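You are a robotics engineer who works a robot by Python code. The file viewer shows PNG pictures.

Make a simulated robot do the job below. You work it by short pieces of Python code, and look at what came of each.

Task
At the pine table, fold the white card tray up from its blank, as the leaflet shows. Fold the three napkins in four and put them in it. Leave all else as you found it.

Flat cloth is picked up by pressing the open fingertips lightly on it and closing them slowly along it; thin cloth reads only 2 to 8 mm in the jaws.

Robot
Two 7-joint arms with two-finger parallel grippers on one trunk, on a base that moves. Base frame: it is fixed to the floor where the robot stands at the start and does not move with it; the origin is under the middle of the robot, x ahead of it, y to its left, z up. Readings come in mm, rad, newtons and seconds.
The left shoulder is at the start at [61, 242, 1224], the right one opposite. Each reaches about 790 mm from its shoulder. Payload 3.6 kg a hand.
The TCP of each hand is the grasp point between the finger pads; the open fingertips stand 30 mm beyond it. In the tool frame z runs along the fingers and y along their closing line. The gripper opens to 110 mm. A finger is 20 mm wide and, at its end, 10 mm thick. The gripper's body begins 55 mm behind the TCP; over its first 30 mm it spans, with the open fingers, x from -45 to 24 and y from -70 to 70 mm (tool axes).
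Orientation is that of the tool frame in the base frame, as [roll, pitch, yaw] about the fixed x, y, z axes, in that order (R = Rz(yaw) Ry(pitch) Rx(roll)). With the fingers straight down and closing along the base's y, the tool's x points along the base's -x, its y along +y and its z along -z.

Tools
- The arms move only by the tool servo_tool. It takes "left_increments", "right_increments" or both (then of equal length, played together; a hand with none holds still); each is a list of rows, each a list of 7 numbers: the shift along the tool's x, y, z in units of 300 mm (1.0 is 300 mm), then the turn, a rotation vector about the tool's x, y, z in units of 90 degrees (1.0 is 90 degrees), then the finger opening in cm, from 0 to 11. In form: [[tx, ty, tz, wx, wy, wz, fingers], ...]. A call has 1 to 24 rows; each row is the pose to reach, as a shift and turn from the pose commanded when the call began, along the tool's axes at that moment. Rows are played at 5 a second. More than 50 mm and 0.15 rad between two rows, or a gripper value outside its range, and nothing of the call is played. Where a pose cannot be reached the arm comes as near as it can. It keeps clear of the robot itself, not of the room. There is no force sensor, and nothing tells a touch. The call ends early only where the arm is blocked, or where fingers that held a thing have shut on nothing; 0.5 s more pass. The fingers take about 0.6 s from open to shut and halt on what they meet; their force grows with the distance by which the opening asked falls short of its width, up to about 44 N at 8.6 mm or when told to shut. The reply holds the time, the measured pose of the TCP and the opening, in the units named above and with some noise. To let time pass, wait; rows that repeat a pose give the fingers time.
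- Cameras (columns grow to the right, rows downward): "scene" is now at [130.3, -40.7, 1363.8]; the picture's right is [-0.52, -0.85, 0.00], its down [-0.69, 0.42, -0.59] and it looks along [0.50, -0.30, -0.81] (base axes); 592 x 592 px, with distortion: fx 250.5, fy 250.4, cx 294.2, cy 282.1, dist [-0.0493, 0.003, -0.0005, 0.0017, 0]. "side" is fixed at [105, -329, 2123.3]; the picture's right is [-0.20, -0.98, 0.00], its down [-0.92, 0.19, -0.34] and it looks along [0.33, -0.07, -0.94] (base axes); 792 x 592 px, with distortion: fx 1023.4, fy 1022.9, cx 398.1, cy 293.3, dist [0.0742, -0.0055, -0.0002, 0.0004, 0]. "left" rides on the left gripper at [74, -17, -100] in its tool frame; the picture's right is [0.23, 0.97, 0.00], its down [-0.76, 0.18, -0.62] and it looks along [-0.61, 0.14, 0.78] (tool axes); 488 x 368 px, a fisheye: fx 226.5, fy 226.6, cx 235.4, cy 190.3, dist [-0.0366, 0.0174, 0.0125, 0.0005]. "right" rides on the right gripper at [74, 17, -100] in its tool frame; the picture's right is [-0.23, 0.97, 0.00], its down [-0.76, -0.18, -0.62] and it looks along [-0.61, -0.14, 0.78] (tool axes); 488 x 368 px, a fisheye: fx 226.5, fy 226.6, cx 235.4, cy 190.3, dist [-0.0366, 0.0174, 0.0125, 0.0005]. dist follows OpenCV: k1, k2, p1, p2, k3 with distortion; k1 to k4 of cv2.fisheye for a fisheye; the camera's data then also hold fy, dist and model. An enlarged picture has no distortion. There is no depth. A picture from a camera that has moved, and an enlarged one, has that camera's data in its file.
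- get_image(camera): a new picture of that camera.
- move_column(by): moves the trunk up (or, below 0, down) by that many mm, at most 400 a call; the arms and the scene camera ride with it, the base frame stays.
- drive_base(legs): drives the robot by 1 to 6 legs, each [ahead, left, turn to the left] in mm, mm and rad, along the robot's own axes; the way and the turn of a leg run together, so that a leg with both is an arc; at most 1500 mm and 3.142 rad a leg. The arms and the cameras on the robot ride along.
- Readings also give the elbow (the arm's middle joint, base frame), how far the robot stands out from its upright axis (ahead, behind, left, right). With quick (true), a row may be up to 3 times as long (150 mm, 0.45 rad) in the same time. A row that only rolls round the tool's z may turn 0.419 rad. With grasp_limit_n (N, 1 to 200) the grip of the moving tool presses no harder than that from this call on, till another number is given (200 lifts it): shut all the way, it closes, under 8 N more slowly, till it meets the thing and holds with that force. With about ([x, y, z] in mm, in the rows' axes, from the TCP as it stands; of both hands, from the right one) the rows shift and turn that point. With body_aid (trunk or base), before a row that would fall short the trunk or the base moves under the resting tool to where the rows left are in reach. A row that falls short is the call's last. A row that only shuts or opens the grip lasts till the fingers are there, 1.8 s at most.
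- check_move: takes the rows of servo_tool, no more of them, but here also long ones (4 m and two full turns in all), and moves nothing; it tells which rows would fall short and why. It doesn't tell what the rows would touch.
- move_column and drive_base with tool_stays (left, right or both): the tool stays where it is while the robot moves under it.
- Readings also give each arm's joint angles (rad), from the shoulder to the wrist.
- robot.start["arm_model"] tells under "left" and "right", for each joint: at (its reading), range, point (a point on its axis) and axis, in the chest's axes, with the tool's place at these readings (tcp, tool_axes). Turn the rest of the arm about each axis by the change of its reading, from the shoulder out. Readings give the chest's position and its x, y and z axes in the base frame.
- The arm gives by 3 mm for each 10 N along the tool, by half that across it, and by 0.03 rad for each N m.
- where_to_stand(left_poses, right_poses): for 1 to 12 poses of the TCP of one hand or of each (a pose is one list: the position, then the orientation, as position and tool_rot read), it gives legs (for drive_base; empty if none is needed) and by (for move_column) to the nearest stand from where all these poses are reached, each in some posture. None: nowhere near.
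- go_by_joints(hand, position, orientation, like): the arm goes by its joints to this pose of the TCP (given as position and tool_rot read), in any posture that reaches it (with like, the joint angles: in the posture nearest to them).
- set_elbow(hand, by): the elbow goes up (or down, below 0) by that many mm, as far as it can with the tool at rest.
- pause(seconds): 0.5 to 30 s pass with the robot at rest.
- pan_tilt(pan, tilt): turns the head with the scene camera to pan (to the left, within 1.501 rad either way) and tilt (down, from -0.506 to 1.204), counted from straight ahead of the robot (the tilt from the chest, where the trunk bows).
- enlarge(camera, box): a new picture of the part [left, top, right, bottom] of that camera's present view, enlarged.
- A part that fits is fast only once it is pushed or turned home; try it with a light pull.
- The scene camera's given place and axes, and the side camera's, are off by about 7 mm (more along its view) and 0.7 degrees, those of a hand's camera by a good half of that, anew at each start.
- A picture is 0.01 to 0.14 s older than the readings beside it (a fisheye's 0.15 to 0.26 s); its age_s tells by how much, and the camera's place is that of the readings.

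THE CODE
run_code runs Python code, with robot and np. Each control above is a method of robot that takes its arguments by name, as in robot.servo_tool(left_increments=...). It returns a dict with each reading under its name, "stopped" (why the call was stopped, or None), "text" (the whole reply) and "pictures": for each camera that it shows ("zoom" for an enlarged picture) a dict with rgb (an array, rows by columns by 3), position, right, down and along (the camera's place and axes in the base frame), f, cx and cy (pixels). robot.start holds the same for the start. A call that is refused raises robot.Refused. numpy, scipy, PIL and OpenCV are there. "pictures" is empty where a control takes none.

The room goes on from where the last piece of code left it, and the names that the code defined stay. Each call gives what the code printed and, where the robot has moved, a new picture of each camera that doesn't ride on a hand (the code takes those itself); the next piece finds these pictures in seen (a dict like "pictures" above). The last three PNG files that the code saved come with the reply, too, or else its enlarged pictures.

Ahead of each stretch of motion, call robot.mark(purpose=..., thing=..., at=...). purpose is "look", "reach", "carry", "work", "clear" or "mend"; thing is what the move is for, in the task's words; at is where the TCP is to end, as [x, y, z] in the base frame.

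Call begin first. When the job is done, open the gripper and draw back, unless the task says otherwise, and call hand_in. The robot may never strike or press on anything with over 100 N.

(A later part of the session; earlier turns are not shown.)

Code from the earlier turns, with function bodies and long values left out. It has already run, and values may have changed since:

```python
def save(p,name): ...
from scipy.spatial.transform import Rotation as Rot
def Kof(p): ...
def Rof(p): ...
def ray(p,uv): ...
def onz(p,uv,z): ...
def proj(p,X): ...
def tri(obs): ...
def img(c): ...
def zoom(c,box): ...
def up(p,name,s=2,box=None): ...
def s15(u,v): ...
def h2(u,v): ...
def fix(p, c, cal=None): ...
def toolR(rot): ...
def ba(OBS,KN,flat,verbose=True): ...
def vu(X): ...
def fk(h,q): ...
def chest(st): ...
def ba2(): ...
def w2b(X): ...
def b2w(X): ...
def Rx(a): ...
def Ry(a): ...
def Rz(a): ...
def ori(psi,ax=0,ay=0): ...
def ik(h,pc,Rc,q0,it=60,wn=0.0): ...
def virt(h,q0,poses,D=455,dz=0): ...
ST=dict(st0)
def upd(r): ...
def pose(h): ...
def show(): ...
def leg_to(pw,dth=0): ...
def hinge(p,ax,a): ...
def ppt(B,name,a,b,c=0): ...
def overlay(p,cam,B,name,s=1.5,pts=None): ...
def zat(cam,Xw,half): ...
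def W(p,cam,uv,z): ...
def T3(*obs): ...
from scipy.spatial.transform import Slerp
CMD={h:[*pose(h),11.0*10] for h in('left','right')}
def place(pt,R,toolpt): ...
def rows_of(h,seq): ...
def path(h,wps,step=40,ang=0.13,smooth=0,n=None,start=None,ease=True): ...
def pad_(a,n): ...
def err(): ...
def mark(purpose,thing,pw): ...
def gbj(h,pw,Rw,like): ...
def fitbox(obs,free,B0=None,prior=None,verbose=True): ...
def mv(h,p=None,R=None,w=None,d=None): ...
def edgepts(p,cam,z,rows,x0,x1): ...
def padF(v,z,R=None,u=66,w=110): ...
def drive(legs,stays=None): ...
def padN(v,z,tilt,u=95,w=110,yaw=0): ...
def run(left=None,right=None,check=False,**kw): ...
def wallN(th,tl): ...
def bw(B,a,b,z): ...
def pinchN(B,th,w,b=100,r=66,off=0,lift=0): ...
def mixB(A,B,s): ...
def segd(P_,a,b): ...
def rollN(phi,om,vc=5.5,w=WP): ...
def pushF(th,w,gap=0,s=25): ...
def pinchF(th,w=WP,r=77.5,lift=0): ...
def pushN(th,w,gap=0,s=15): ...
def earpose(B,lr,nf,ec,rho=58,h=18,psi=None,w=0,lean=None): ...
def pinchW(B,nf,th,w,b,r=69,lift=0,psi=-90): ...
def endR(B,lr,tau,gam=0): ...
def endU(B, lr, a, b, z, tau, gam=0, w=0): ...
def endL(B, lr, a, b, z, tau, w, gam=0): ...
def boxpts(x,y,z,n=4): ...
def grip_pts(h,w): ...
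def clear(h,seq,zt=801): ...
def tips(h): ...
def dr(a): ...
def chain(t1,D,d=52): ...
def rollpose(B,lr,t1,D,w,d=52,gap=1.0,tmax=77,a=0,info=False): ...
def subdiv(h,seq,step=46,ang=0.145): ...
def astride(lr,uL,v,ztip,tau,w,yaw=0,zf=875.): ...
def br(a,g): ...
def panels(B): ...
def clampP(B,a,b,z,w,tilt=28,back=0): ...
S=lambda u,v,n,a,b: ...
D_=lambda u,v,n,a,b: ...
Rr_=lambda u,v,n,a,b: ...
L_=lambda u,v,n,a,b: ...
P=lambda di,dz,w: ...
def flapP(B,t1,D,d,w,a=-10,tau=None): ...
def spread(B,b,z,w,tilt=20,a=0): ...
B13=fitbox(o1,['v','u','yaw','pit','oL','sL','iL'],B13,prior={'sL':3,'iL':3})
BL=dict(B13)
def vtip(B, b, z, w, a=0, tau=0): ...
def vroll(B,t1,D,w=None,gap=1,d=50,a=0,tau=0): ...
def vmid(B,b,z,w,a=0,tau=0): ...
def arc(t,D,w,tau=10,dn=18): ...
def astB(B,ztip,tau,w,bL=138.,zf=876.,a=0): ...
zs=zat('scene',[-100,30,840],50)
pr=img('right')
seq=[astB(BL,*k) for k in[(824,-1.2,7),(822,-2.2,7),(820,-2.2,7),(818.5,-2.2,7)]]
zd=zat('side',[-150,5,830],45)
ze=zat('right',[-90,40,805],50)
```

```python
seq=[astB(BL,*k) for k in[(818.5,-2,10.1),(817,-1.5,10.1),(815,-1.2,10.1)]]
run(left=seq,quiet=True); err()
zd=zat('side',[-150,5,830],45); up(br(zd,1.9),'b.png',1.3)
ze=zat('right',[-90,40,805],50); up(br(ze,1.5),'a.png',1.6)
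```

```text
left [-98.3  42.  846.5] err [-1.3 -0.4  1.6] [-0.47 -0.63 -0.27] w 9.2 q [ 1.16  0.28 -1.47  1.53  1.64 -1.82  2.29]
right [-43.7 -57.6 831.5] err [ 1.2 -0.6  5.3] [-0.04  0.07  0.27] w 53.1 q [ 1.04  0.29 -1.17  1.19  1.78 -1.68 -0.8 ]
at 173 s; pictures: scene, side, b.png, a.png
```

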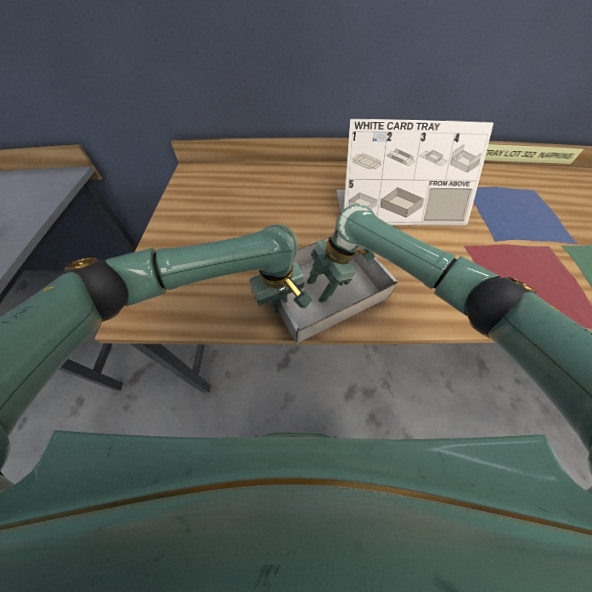

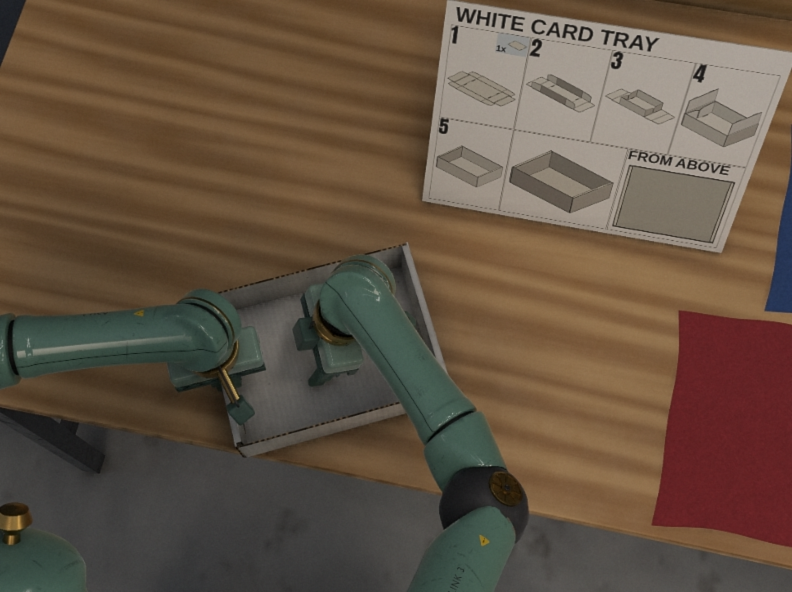

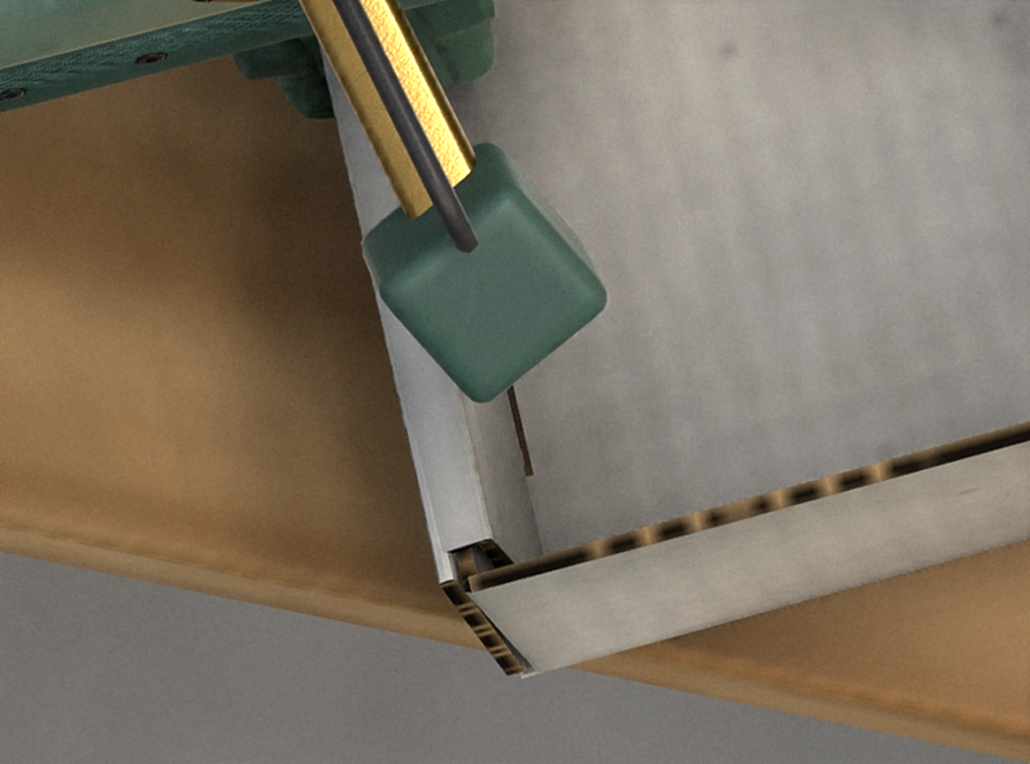

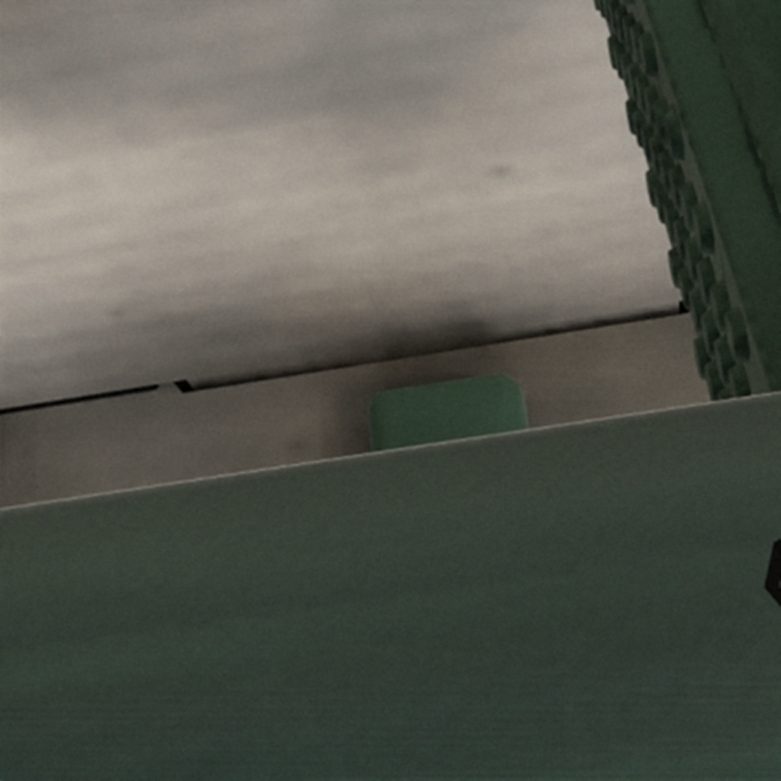

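```python
def topP(z,w,b=133.2): return vmid(dict(BL,z=0),b,z,w)
run(left=[topP(816,14),topP(820,26)],quiet=True); err()
zd=zat('side',[-150,5,830],45); up(br(zd,1.9),'b.png',1.3)
pl=img('left'); up(br(pl,1.4),'c.png',2)
```

```text
left [-97.6  41.  850.9] err [-0.8 -1.   0.9] [-0.   -0.07 -0.27] w 26.4 q [ 1.16  0.29 -1.47  1.54  1.64 -1.82  2.29]
right [-43.7 -57.7 831.5] err [ 1.2 -0.7  5.3] [0.01 0.22 0.31] w 53.1 q [ 1.04  0.29 -1.17  1.19  1.78 -1.68 -0.8 ]
at 174 s; pictures: scene, side, b.png, c.png
```

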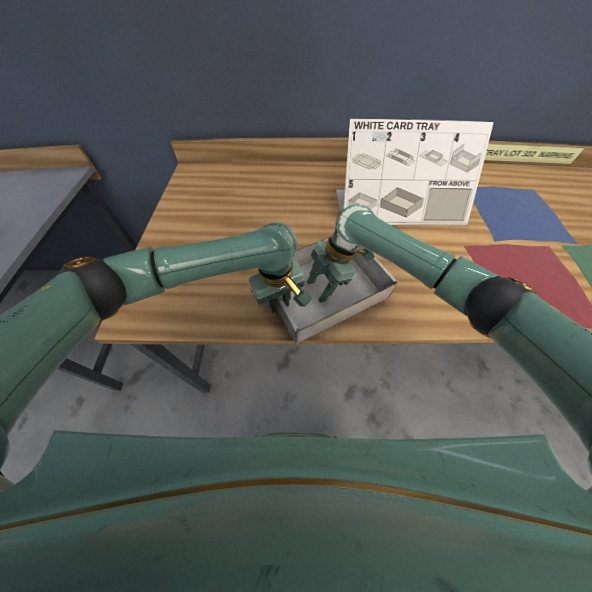

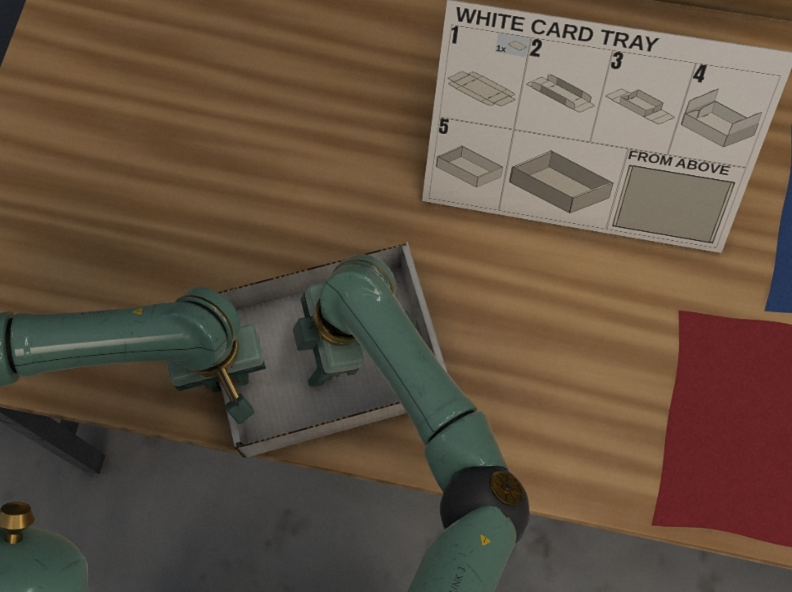

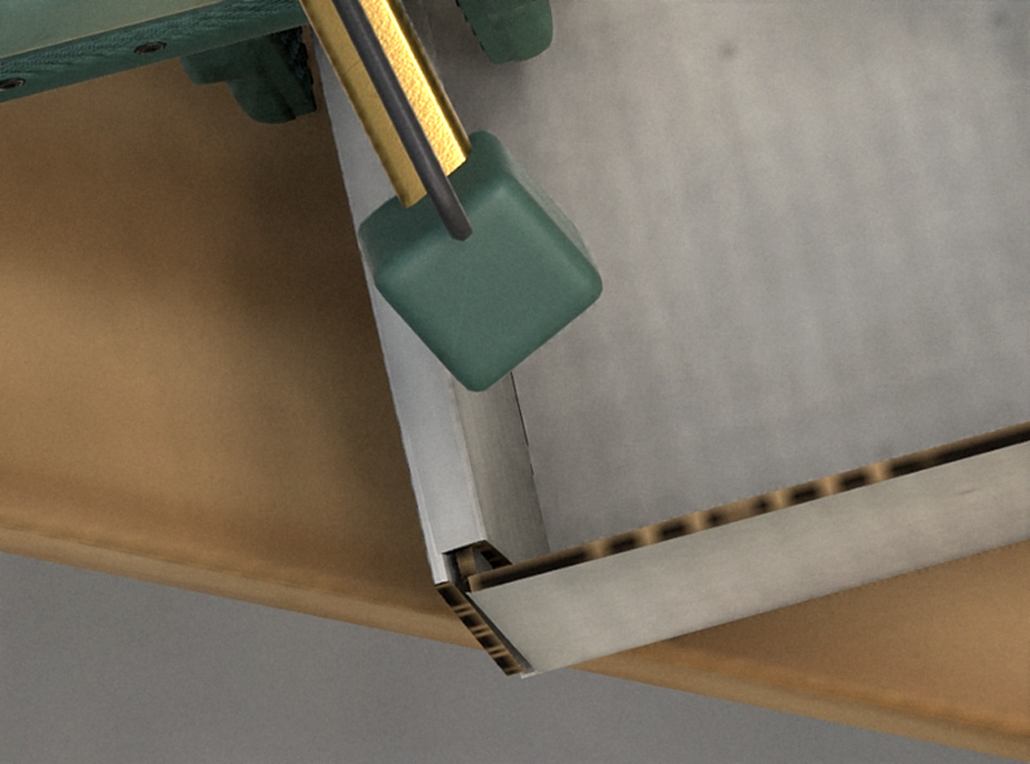

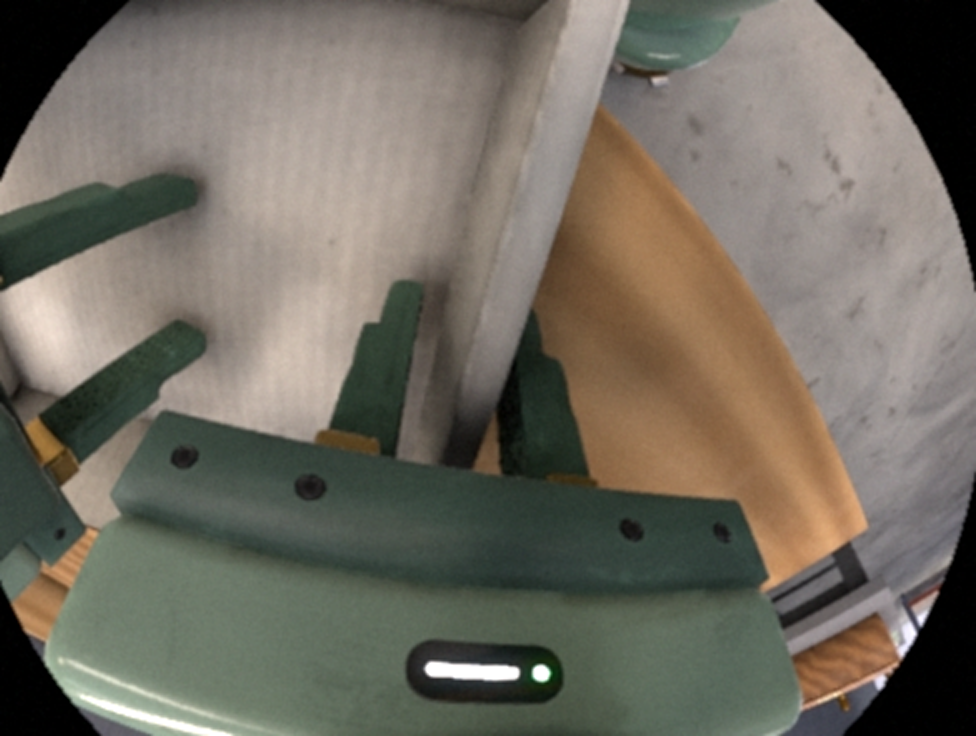

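```python
seq=[topP(852,26),topP(882,24),topP(887,10),topP(885,0),topP(879,0),topP(874,0),topP(870,0),topP(866.5,0)]
mark('work','left end wall of the tray: press its top down',seq[-1][0])
run(left=seq,quiet=True); err()
zd=zat('side',[-150,5,830],45); up(br(zd,1.9),'b.png',1.3)
ze=zat('right',[-90,40,805],50); up(br(ze,1.5),'a.png',1.6)
zs=zat('scene',[-100,30,840],50); up(br(zs,1.4),'c.png',1.5)
```

```text
left [-97.4  40.2 909. ] err [-0.6 -1.8 12.5] [-0.25 -0.58 -0.16] w 0.0 q [ 1.27  0.31 -1.44  1.64  1.79 -1.93  2.4 ]
right [-43.9 -57.7 831.5] err [ 1.  -0.6  5.3] [-0.02  0.03  0.37] w 52.8 q [ 1.04  0.29 -1.17  1.18  1.78 -1.67 -0.8 ]
at 176 s; pictures: scene, side, b.png, a.png, c.png
```

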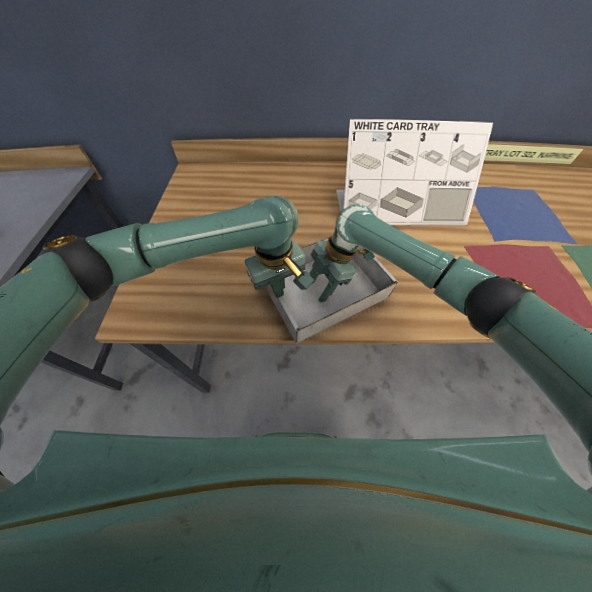

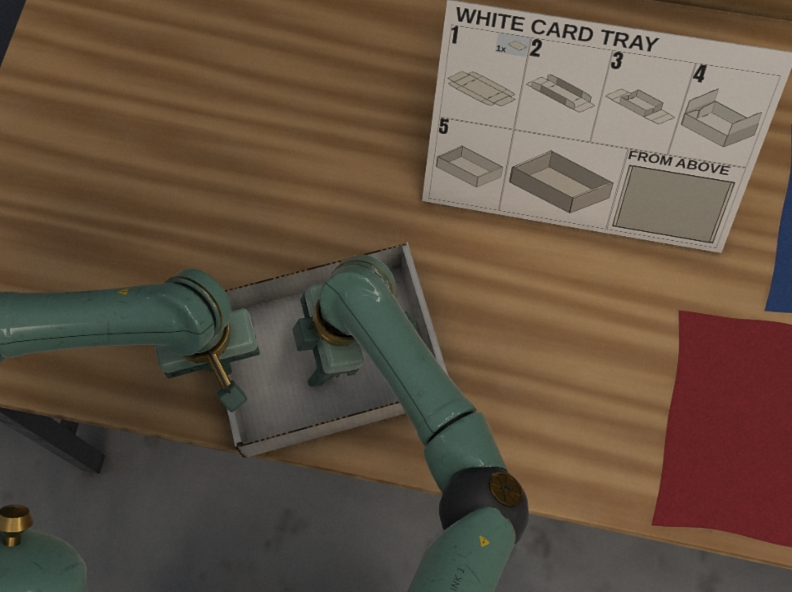

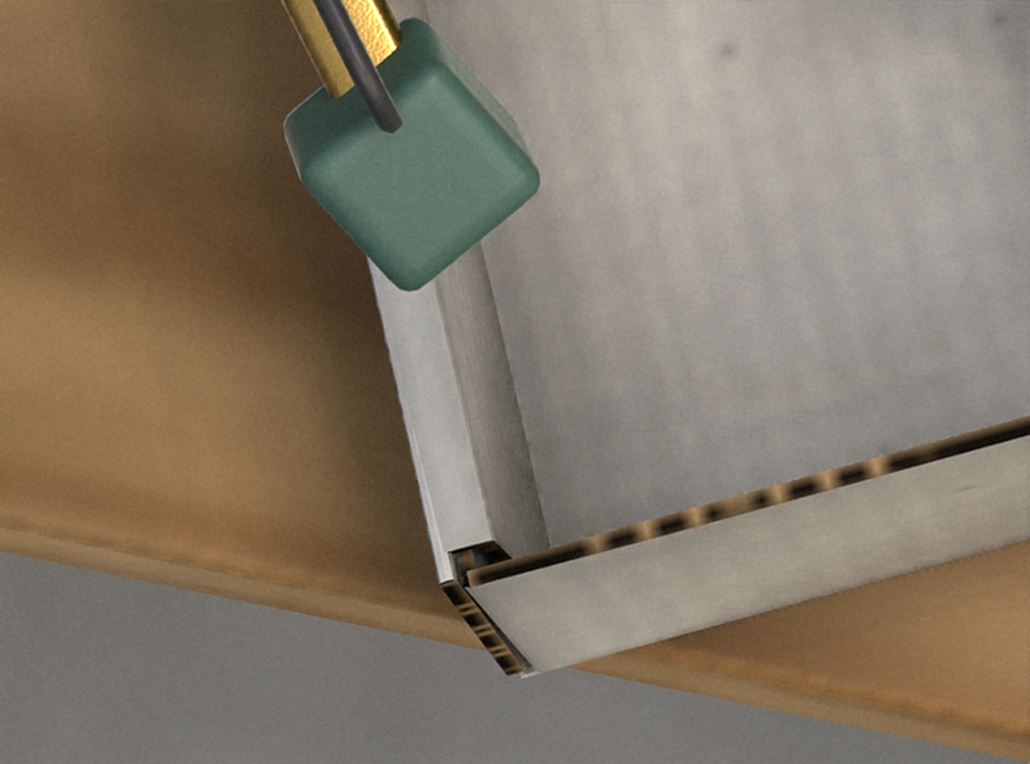

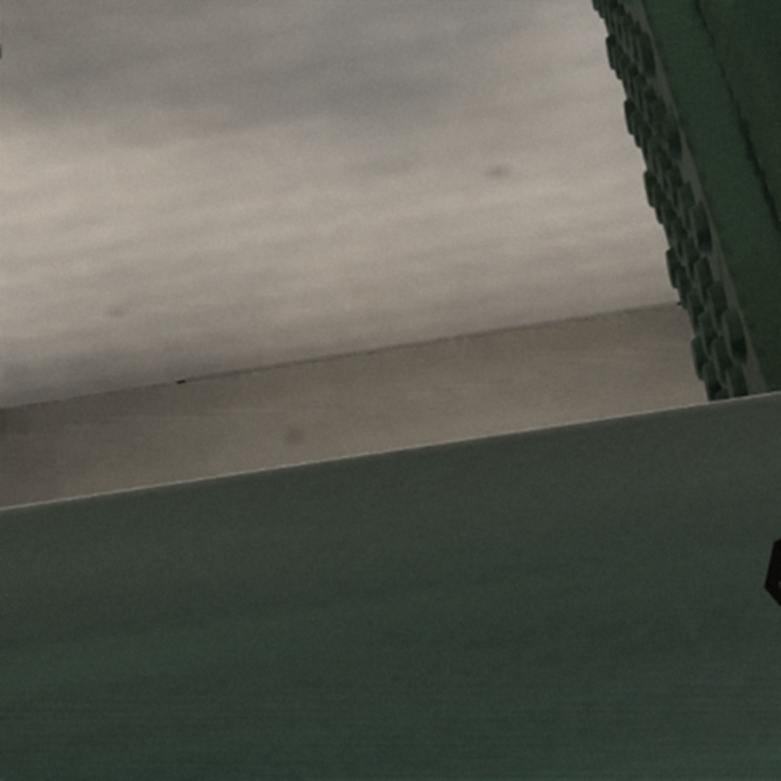

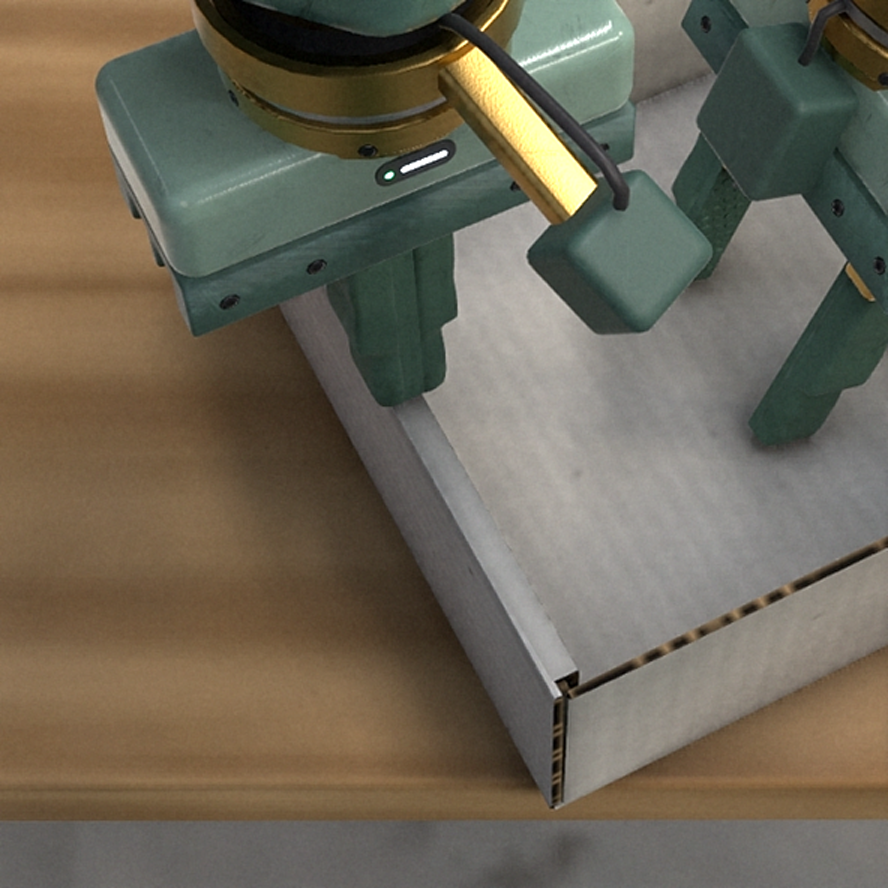

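```python
z1=zoom('side',[640,295,792,410]); up(br(z1,2.0),'a.png',1.3)
z2=zoom('scene',[452,175,592,345]); up(br(z2,1.3),'b.png',1.5)
z3=zoom('side',[640,440,792,555]); up(br(z3,2.0),'c.png',1.3)
print(robot.start.keys()); print(ST['text'])
```

```text
dict_keys(['stopped', 'text', 't', 'left_position', 'left_tool_rot', 'left_gripper_width', 'left_joint angles', 'left_elbow', 'right_position', 'right_tool_rot', 'right_gripper_width', 'right_joint angles', 'right_elbow', 'trunk travel left (down, up)', 'robot x, y, heading', 'stands out', 'chest position', 'chest axes', 'head pan, tilt', 'pictures', 'arm_model'])
t: 175.6
left_position: [507.5, -173.3, 909.0]
left_tool_rot: [-3.133, 0.007, -3.086]
left_gripper_width: 0.0
left_joint angles: [1.269, 0.312, -1.445, 1.642, 1.794, -1.929, 2.398]
left_elbow: [522.8, 116.8, 1104.2]
right_position: [516.2, -284.5, 831.5]
right_tool_rot: [3.141, 0.349, -1.501]
right_gripper_width: 52.8
right_joint angles: [1.037, 0.288, -1.169, 1.185, 1.777, -1.674, -0.799]
right_elbow: [247.9, -432.9, 1047.9]
left joints allow a turn about the tool's z of: [5.411, -0.698]
trunk travel left (down, up): [-340.0, 423.0]
robot x, y, heading: [86.4, -29.4, -0.414]
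stands out: [590.0, 320.0, 370.0, 380.0]
chest position: [121.0, -44.2, 1226.5]
chest axes: [[0.9087, -0.4019, -0.1124], [0.4045, 0.9145, -0.0001], [0.1029, -0.0454, 0.9937]]
head pan, tilt: [0.002, 0.948]
at 176 s; pictures: a.png, b.png, c.png
```

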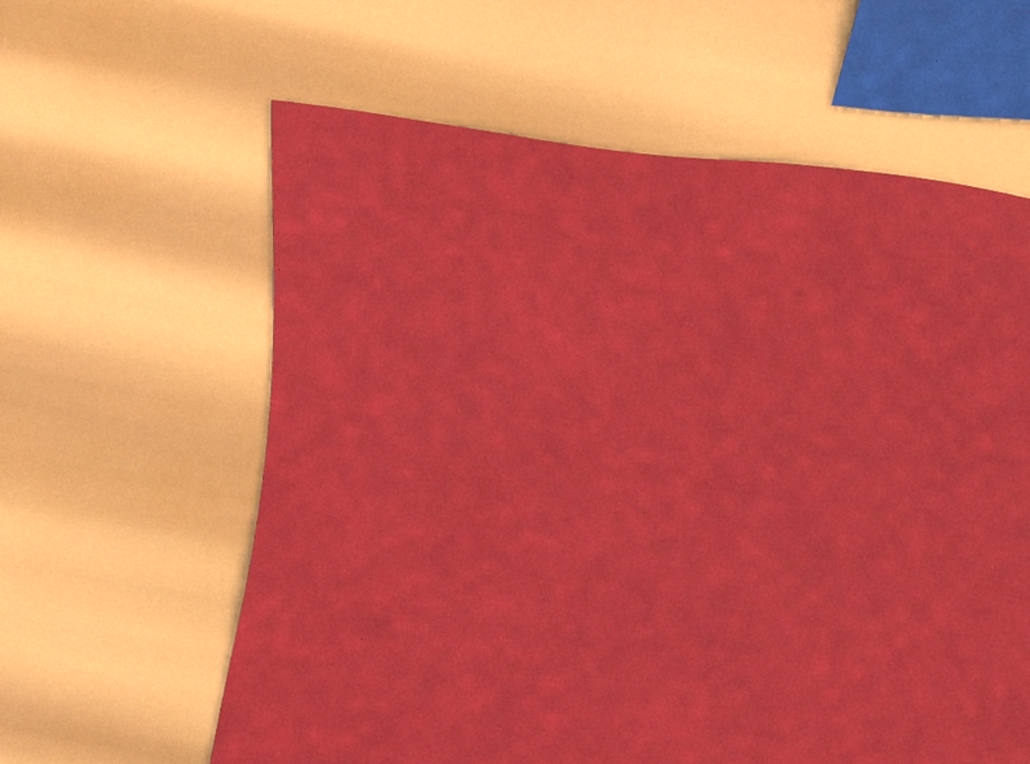

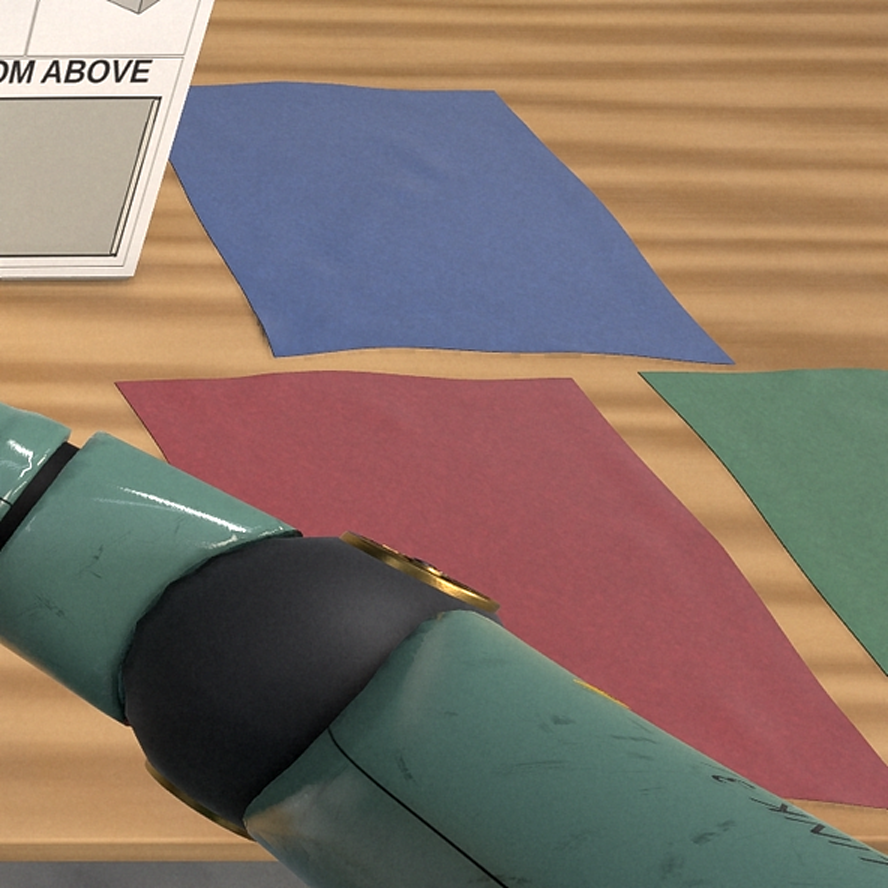

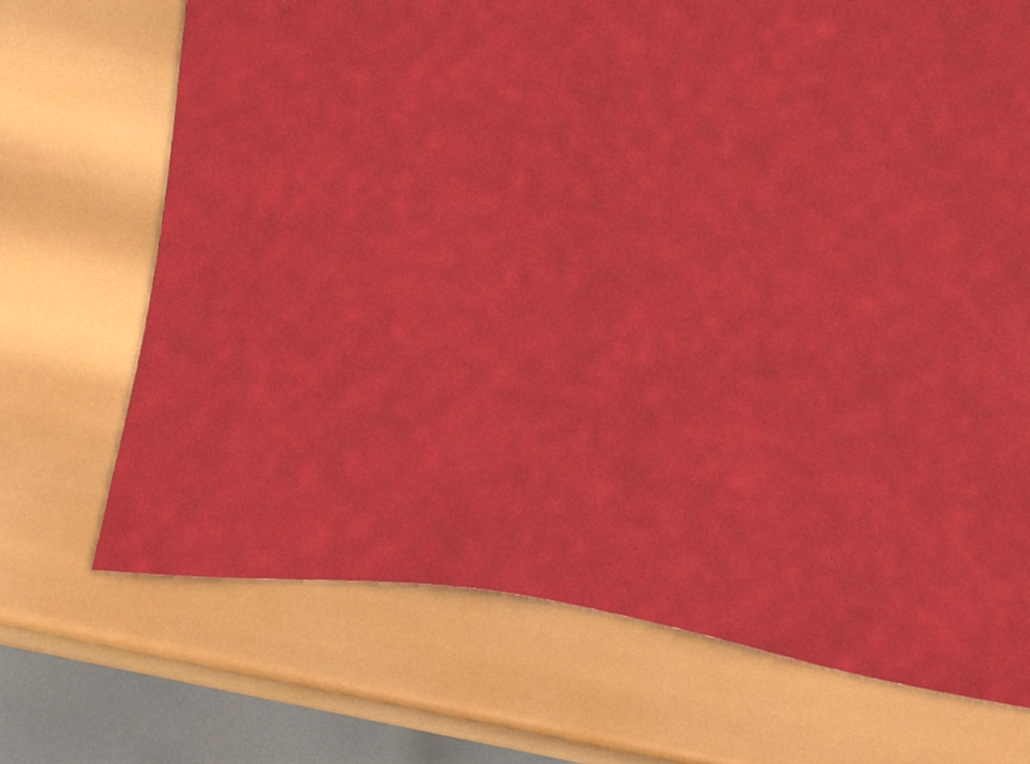

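```python
BT=dict(B13); BT.update(v=-35.3-2,u=-76.2+1.5,yaw=27.5,z=0,pit=0,oL=90,sL=90,iL=90,eLN=90,eLF=90,wN=90,wF=90)
Rg=ori(27.5); c=CMD['right']; cl=CMD['left']
tip=lambda p,R,w:(place(p,R,[0,0,30]),R,w)
s0=[mv('right',d=[0,0,12])]
Rm=Slerp([0,1],Rot.from_matrix([c[1],Rg]))
sR=s0+path('right',[tip(bw(BT,0,-10,880),Rm(0.25).as_matrix(),45),tip(bw(BT,0,-60,900),Rm(0.6).as_matrix(),36),tip(bw(BT,0,-134,897),Rg,30),tip(bw(BT,0,-134,862),Rg,30)],start=s0[-1],smooth=15,ang=0.145,ease=False)
sL=[mv('left',d=[0,0,22])]; sL+=path('left',[(cl[0]+[-3,15,70],cl[1],10),(np.array([-110,230,1000.]),ori(0,0,-10),50)],start=sL[-1],smooth=30,step=30)
print(len(sR),len(sL)); Tb=panels(dict(BT,z=801))['base'][0]
print([((p+R@[0,0,30]-Tb[:3,3])@Tb[:3,:3]).round().astype(int).tolist() for p,R,w in sR])
print('cam z',[int(min((p+R@np.array(q))[2] for q in[(96,17,-82),(58,17,-82),(24,66,-55),(24,-66,-55)])) for p,R,w in sR])
mark('reach','right end wall of the tray',sR[-1][0])
run(left=sL,right=sR,quiet=True); err()
BM=dict(BT,v=-35.3,u=-76.2,z=801)
zd=zat('side',[-35,-76,840],150); overlay(br(zd,1.6),'side',BM,'b.png',1.5,pts=tips('right'))
pr=img('right'); overlay(br(pr,1.2),'right',BM,'a.png',2)
```

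```text
13 10
[[1, 29, 9], [1, 15, 34], [0, 1, 59], [0, -13, 80], [0, -26, 85], [0, -38, 90], [0, -51, 96], [0, -65, 99], [0, -82, 98], [0, -99, 97], [0, -115, 97], [-1, -131, 94], [0, -134, 61]]
cam z [881, 906, 931, 952, 959, 965, 971, 976, 977, 978, 980, 979, 947]
left [-109.8  229.  1001.1] err [ 0.2 -1.   1.1] [ 0.09  0.03 -0.11] w 50.2 q [ 1.29  0.93 -1.23  2.14  1.9  -2.01  1.79]
right [  23.9 -194.4  892.4] err [-0.6 -0.9  0.4] [ 0.13  0.2  -0.06] w 29.7 q [ 1.3   0.49 -1.36  1.22  1.8  -1.78  0.79]
at 179 s; pictures: scene, side, b.png, a.png
```

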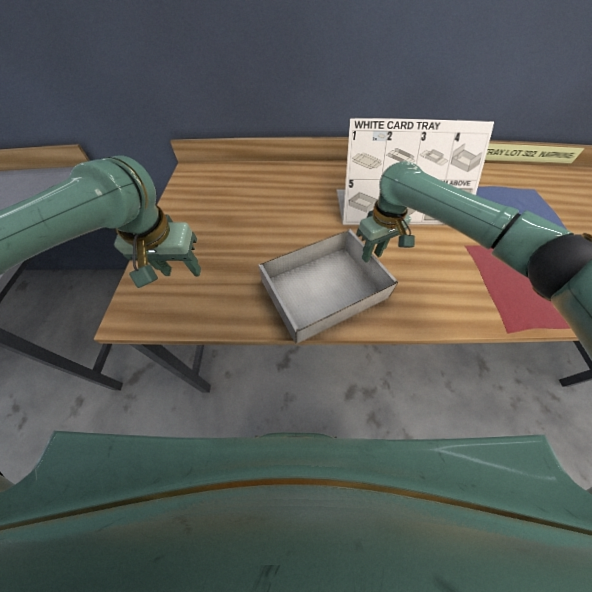

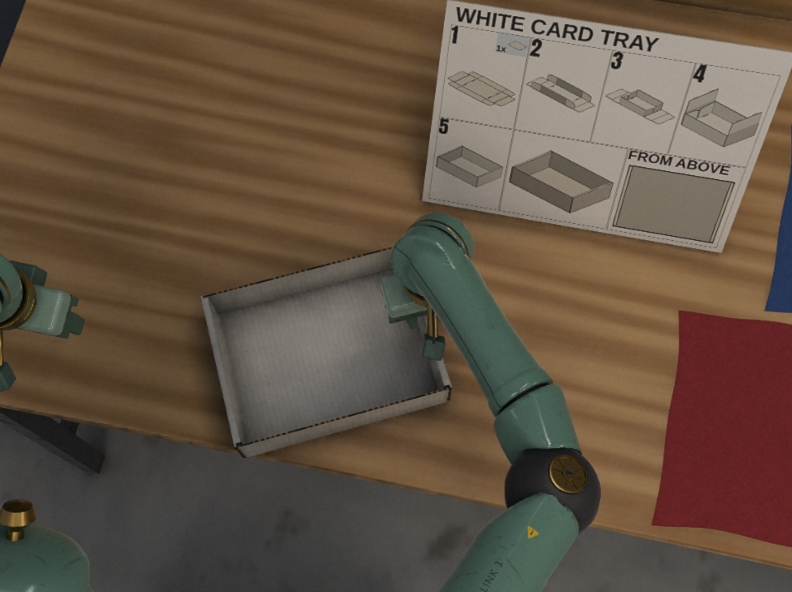

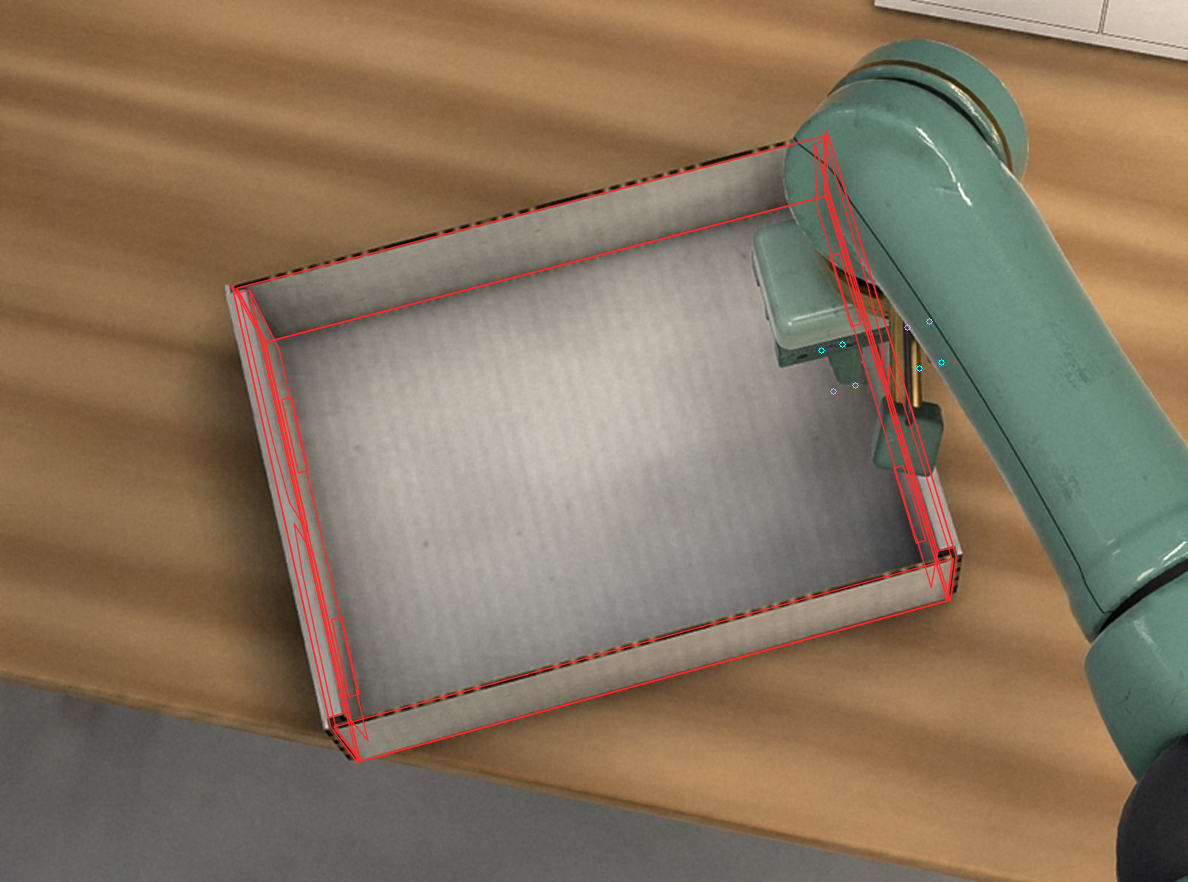

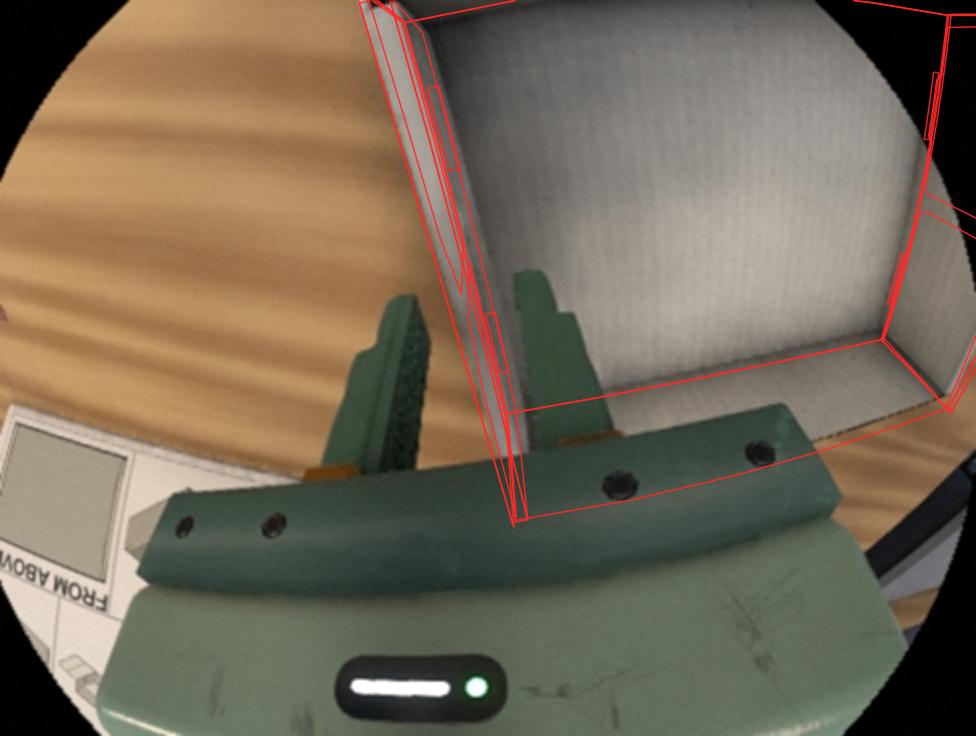

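```python
g0=tip(bw(BT,0,-133,832),Rg,7.5)
sR=[tip(bw(BT,0,-133,842),Rg,26),tip(bw(BT,0,-133,832),Rg,16),g0,g0]
BT2=dict(BT,v=-64,u=-351,yaw=0.)
end=tip(bw(BT2,0,-133,833),ori(0),7.5)
sR2=path('right',[(g0[0]+[0,-3,1.5],Rg,7.5),end],start=g0,step=34,smooth=10)
mark('reach','right end wall of the tray',g0[0]); run(right=sR,quiet=True); print(ST['right_gripper_width'])
mark('carry','the tray, to beside the napkins',end[0]); run(right=sR2,quiet=True); err()
BM=dict(BM,v=-62,u=-352.5,yaw=0.)
zd=zat('side',[-62,-352,840],160); overlay(br(zd,1.6),'side',BM,'b.png',1.5)
```

```text
8.9
left [-109.8  229.1 1000.8] err [ 0.2 -0.9  0.8] [ 0.09  0.09 -0.11] w 50.2 q [ 1.29  0.93 -1.23  2.14  1.9  -2.01  1.79]
right [ -63.8 -484.6  862.9] err [ 0.2 -0.6 -0.1] [-0.09  0.29  0.16] w 8.9 q [ 1.07  1.11 -1.23  1.32  1.82 -1.55  0.64]
at 183 s; pictures: scene, side, b.png
```

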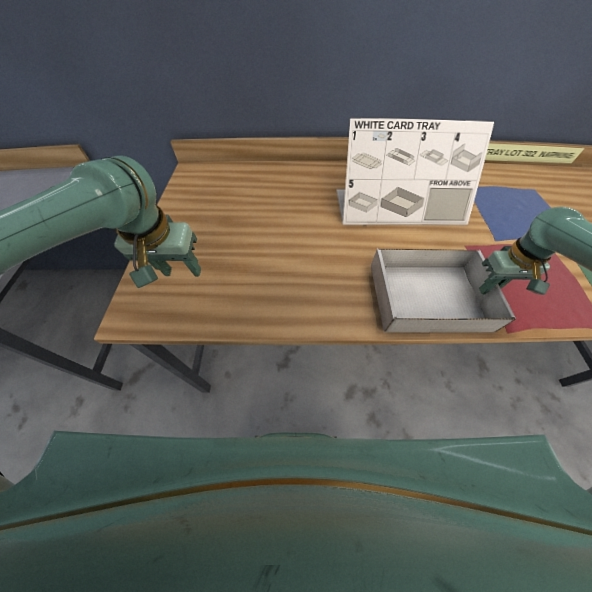

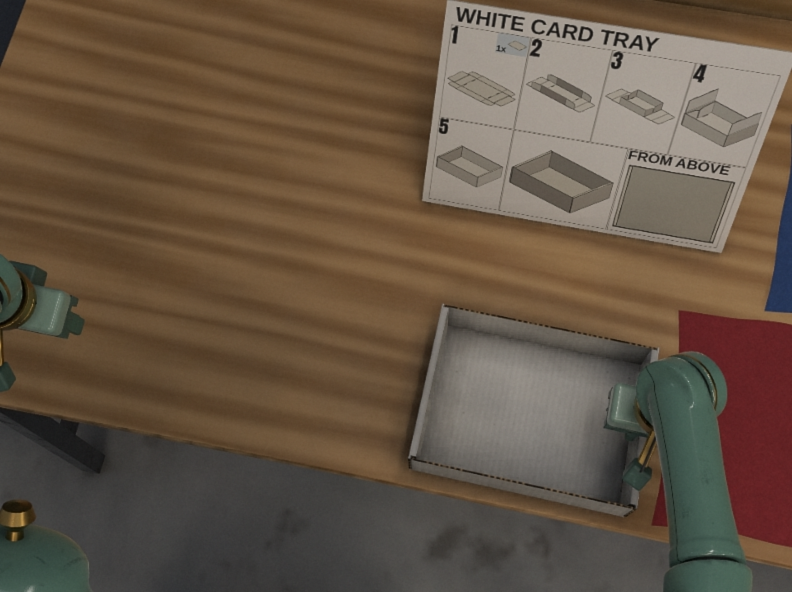

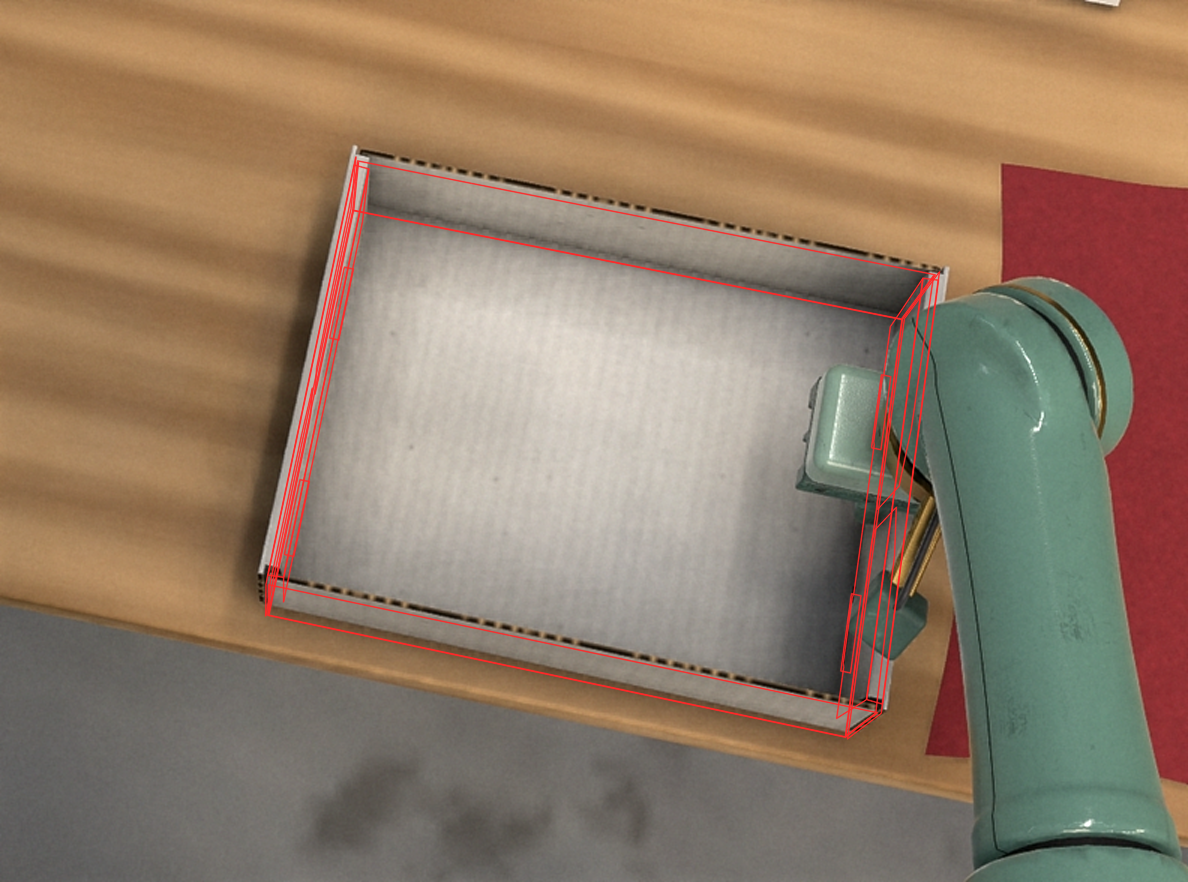

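```python
U0=-630; DD=430
def rel(v,u,z): return [v,u-U0,z]
qL=ST['left_joint angles']; qR=ST['right_joint angles']
print('fold1'); 
qL=virt('left',qL,[(rel(0,-480,1000),ori(0,0,-10)),(rel(106,-668,830),ori(0,0,-12)),(rel(106,-668,1000),ori(0,0,-12)),(rel(106,-550,835),ori(0,0,-12))],D=DD)
qR=virt('right',qR,[(rel(-100,-950,1000),ori(0)),(rel(-144,-668,830),ori(0)),(rel(-144,-668,1000),ori(0)),(rel(-144,-550,835),ori(0))],D=DD)
print('fold2')
qL=virt('left',qL,[(rel(-16,-590,900),ori(-90,-10)),(rel(-16,-590,830),ori(-90,-10)),(rel(-16,-590,1075),ori(-90,-10)),(rel(-130,-295,1075),ori(-90,-10)),(rel(20,-295,835),ori(-90,-10))],D=DD)
qR=virt('right',qR,[(rel(-16,-705,900),ori(90,10)),(rel(-16,-705,830),ori(90,10)),(rel(-16,-705,1075),ori(90,10)),(rel(-130,-410,1075),ori(90,10)),(rel(20,-410,835),ori(90,10))],D=DD)
```

```text
fold1
left [0, 150, 1000] [ 1.36  0.7  -1.32  2.1   1.91 -2.07  2.03] 0.0 0.0 elbow [ 306.  422. 1149.]
left [106, -38, 830] [ 1.13 -0.07 -1.36  0.98  1.28 -1.61  1.53] 0.0 0.0 elbow [ 327.  192. 1066.]
left [106, -38, 1000] [ 1.38 -0.   -1.25  1.26  1.69 -2.08  1.85] 0.0 0.0 elbow [ 362.  214. 1140.]
left [106, 80, 835] [ 1.07  0.29 -1.28  1.34  1.31 -1.68  1.51] 0.0 0.0 elbow [ 316.  304. 1052.]
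right [-100, -320, 1000] [ 1.26  1.38 -1.24  2.37  2.06 -1.9   1.59] 0.0 0.0 elbow [ 145. -542. 1196.]
right [-144, -38, 830] [ 0.98  0.37 -1.6   2.04  1.5  -1.97  2.31] 0.0 0.0 elbow [ 291. -327. 1028.]
right [-144, -38, 1000] [ 1.46  0.33 -1.5   2.28  2.12 -2.1   2.64] 0.0 0.0 elbow [ 358. -316. 1157.]
right [-144, 80, 835] [ 1.01 -0.01 -1.62  1.7   1.55 -1.99  2.37] 0.0 0.0 elbow [ 304. -209. 1028.]
fold2
left [-16, 40, 900] [ 1.13  0.43 -1.34  1.82  1.69 -1.82  0.31] 0.0 0.0 elbow [ 315.  345. 1072.]
left [-16, 40, 830] [ 0.99  0.4  -1.35  1.69  1.5  -1.68  0.16] 0.0 0.0 elbow [ 294.  336. 1036.]
left [-16, 40, 1075] [ 1.55  0.43 -1.29  1.92  2.22 -2.02  0.57] 0.0 0.0 elbow [ 354.  348. 1192.]
left [-130, 335, 1075] [ 1.3   1.6  -1.03  2.4   2.4  -1.86 -0.17] 0.0 0.0 elbow [  80.  554. 1232.]
left [20, 335, 835] [ 0.98  1.04 -1.25  1.62  1.76 -1.42 -0.63] 0.0 0.0 elbow [ 206.  496. 1111.]
right [-16, -75, 900] [ 1.09  0.53 -1.3   1.88  1.7  -1.82  0.26] 0.0 0.0 elbow [ 301. -374. 1071.]
right [-16, -75, 830] [ 0.95  0.49 -1.3   1.75  1.51 -1.69  0.1 ] 0.0 0.0 elbow [ 280. -364. 1036.]
right [-16, -75, 1075] [ 1.53  0.54 -1.27  1.98  2.25 -2.04  0.53] 0.0 0.0 elbow [ 341. -379. 1189.]
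right [-130, 220, 1075] [ 1.65 -0.39 -1.42  1.43  2.08 -1.89  0.84] 0.0 0.0 elbow [ 339.  -97. 1219.]
right [20, 220, 835] [ 1.2  -0.4  -1.57  0.56  1.62 -1.4  -0.08] 140.0 11.5 elbow [ 305.  -93. 1096.]
at 183 s; pictures: none, as the robot has not moved
```

```python
U0=-540; DD=435
qL=ST['left_joint angles']; qR=ST['right_joint angles']
print('fold1'); 
qL=virt('left',qL,[(rel(0,-400,1000),ori(0,0,-10)),(rel(-140,-668,830),ori(0)),(rel(-140,-668,1000),ori(0)),(rel(-140,-720,1000),ori(0)),(rel(-140,-560,835),ori(0))],D=DD)
qR=virt('right',qR,[(rel(0,-950,1000),ori(0)),(rel(108,-668,830),ori(0)),(rel(108,-668,1000),ori(0)),(rel(108,-560,835),ori(0))],D=DD)
print('fold2')
qL=virt('left',qL,[(rel(-16,-590,900),ori(-90,-10)),(rel(-16,-590,830),ori(-90,-10)),(rel(-16,-590,1075),ori(-90,-10)),(rel(-130,-295,1075),ori(-90,-10)),(rel(20,-295,835),ori(-90,-10))],D=DD)
qR=virt('right',qR,[(rel(-16,-705,900),ori(90,10)),(rel(-16,-705,830),ori(90,10)),(rel(-16,-705,1075),ori(90,10)),(rel(-130,-410,1075),ori(90,10)),(rel(20,-410,835),ori(90,10)),(rel(175,-782,830),ori(0,0,-15))],D=DD)
```

```text
fold1
left [0, 140, 1000] [ 1.37  0.67 -1.33  2.07  1.91 -2.08  2.04] 0.0 0.0 elbow [ 313.  413. 1149.]
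left [-140, -128, 830] [ 1.02 -0.17 -1.62  1.48  1.53 -1.92  2.28] 0.0 0.0 elbow [ 298.  161. 1035.]
left [-140, -128, 1000] [ 1.43 -0.2  -1.48  1.71  2.09 -2.16  2.62] 0.0 0.0 elbow [ 352.  153. 1149.]
left [-140, -180, 1000] [ 1.42 -0.36 -1.48  1.48  2.05 -2.15  2.55] 0.0 0.0 elbow [ 333.  104. 1152.]
left [-140, -20, 835] [ 1.01  0.18 -1.6   1.87  1.55 -1.99  2.34] 0.0 0.0 elbow [ 304.  269. 1027.]
right [0, -410, 1000] [ 1.31  1.28 -1.23  1.84  2.09 -1.93  1.16] 0.0 0.0 elbow [ 173. -533. 1190.]
right [108, -128, 830] [ 1.18  0.33 -1.37  1.15  1.63 -1.68  1.32] 0.0 0.0 elbow [ 330. -315. 1080.]
right [108, -128, 1000] [ 1.48  0.43 -1.36  1.4   2.05 -2.05  1.63] 0.0 0.0 elbow [ 352. -345. 1169.]
right [108, -20, 835] [ 1.22  0.02 -1.4   0.89  1.61 -1.68  1.38] 0.0 0.0 elbow [ 342. -219. 1087.]
fold2
left [-16, -50, 900] [ 1.13  0.14 -1.33  1.59  1.65 -1.86  0.37] 0.0 0.0 elbow [ 330.  257. 1063.]
left [-16, -50, 830] [ 1.    0.12 -1.35  1.45  1.46 -1.71  0.2 ] 0.0 0.0 elbow [ 307.  250. 1030.]
left [-16, -50, 1075] [ 1.53  0.14 -1.27  1.69  2.16 -2.09  0.64] 0.0 0.0 elbow [ 371.  257. 1182.]
left [-130, 245, 1075] [ 1.31  1.25 -0.98  2.49  2.4  -2.01  0.32] 0.0 0.0 elbow [ 180.  530. 1193.]
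left [20, 245, 835] [ 0.84  0.81 -1.03  1.68  1.64 -1.65 -0.36] 0.0 0.0 elbow [ 226.  451. 1059.]
right [-16, -165, 900] [ 1.1   0.79 -1.29  1.95  1.74 -1.71  0.05] 0.0 0.0 elbow [ 265. -443. 1098.]
right [-16, -165, 830] [ 0.96  0.74 -1.3   1.82  1.56 -1.57 -0.09] 0.0 0.0 elbow [ 253. -431. 1063.]
right [-16, -165, 1075] [ 1.54  0.82 -1.27  2.05  2.29 -1.99  0.31] 0.0 0.0 elbow [ 293. -451. 1199.]
right [-130, 130, 1075] [ 1.69 -0.09 -1.45  1.8   2.13 -1.84  0.9 ] 0.0 0.0 elbow [ 369. -183. 1228.]
right [20, 130, 835] [ 1.17 -0.19 -1.5   0.98  1.56 -1.51  0.04] 0.0 0.0 elbow [ 325. -155. 1077.]
right [175, -242, 830] [ 1.18  0.52 -1.35  1.1   1.41 -1.32  1.  ] 0.0 0.0 elbow [ 313. -371. 1090.]
at 183 s; pictures: none, as the robot has not moved
```

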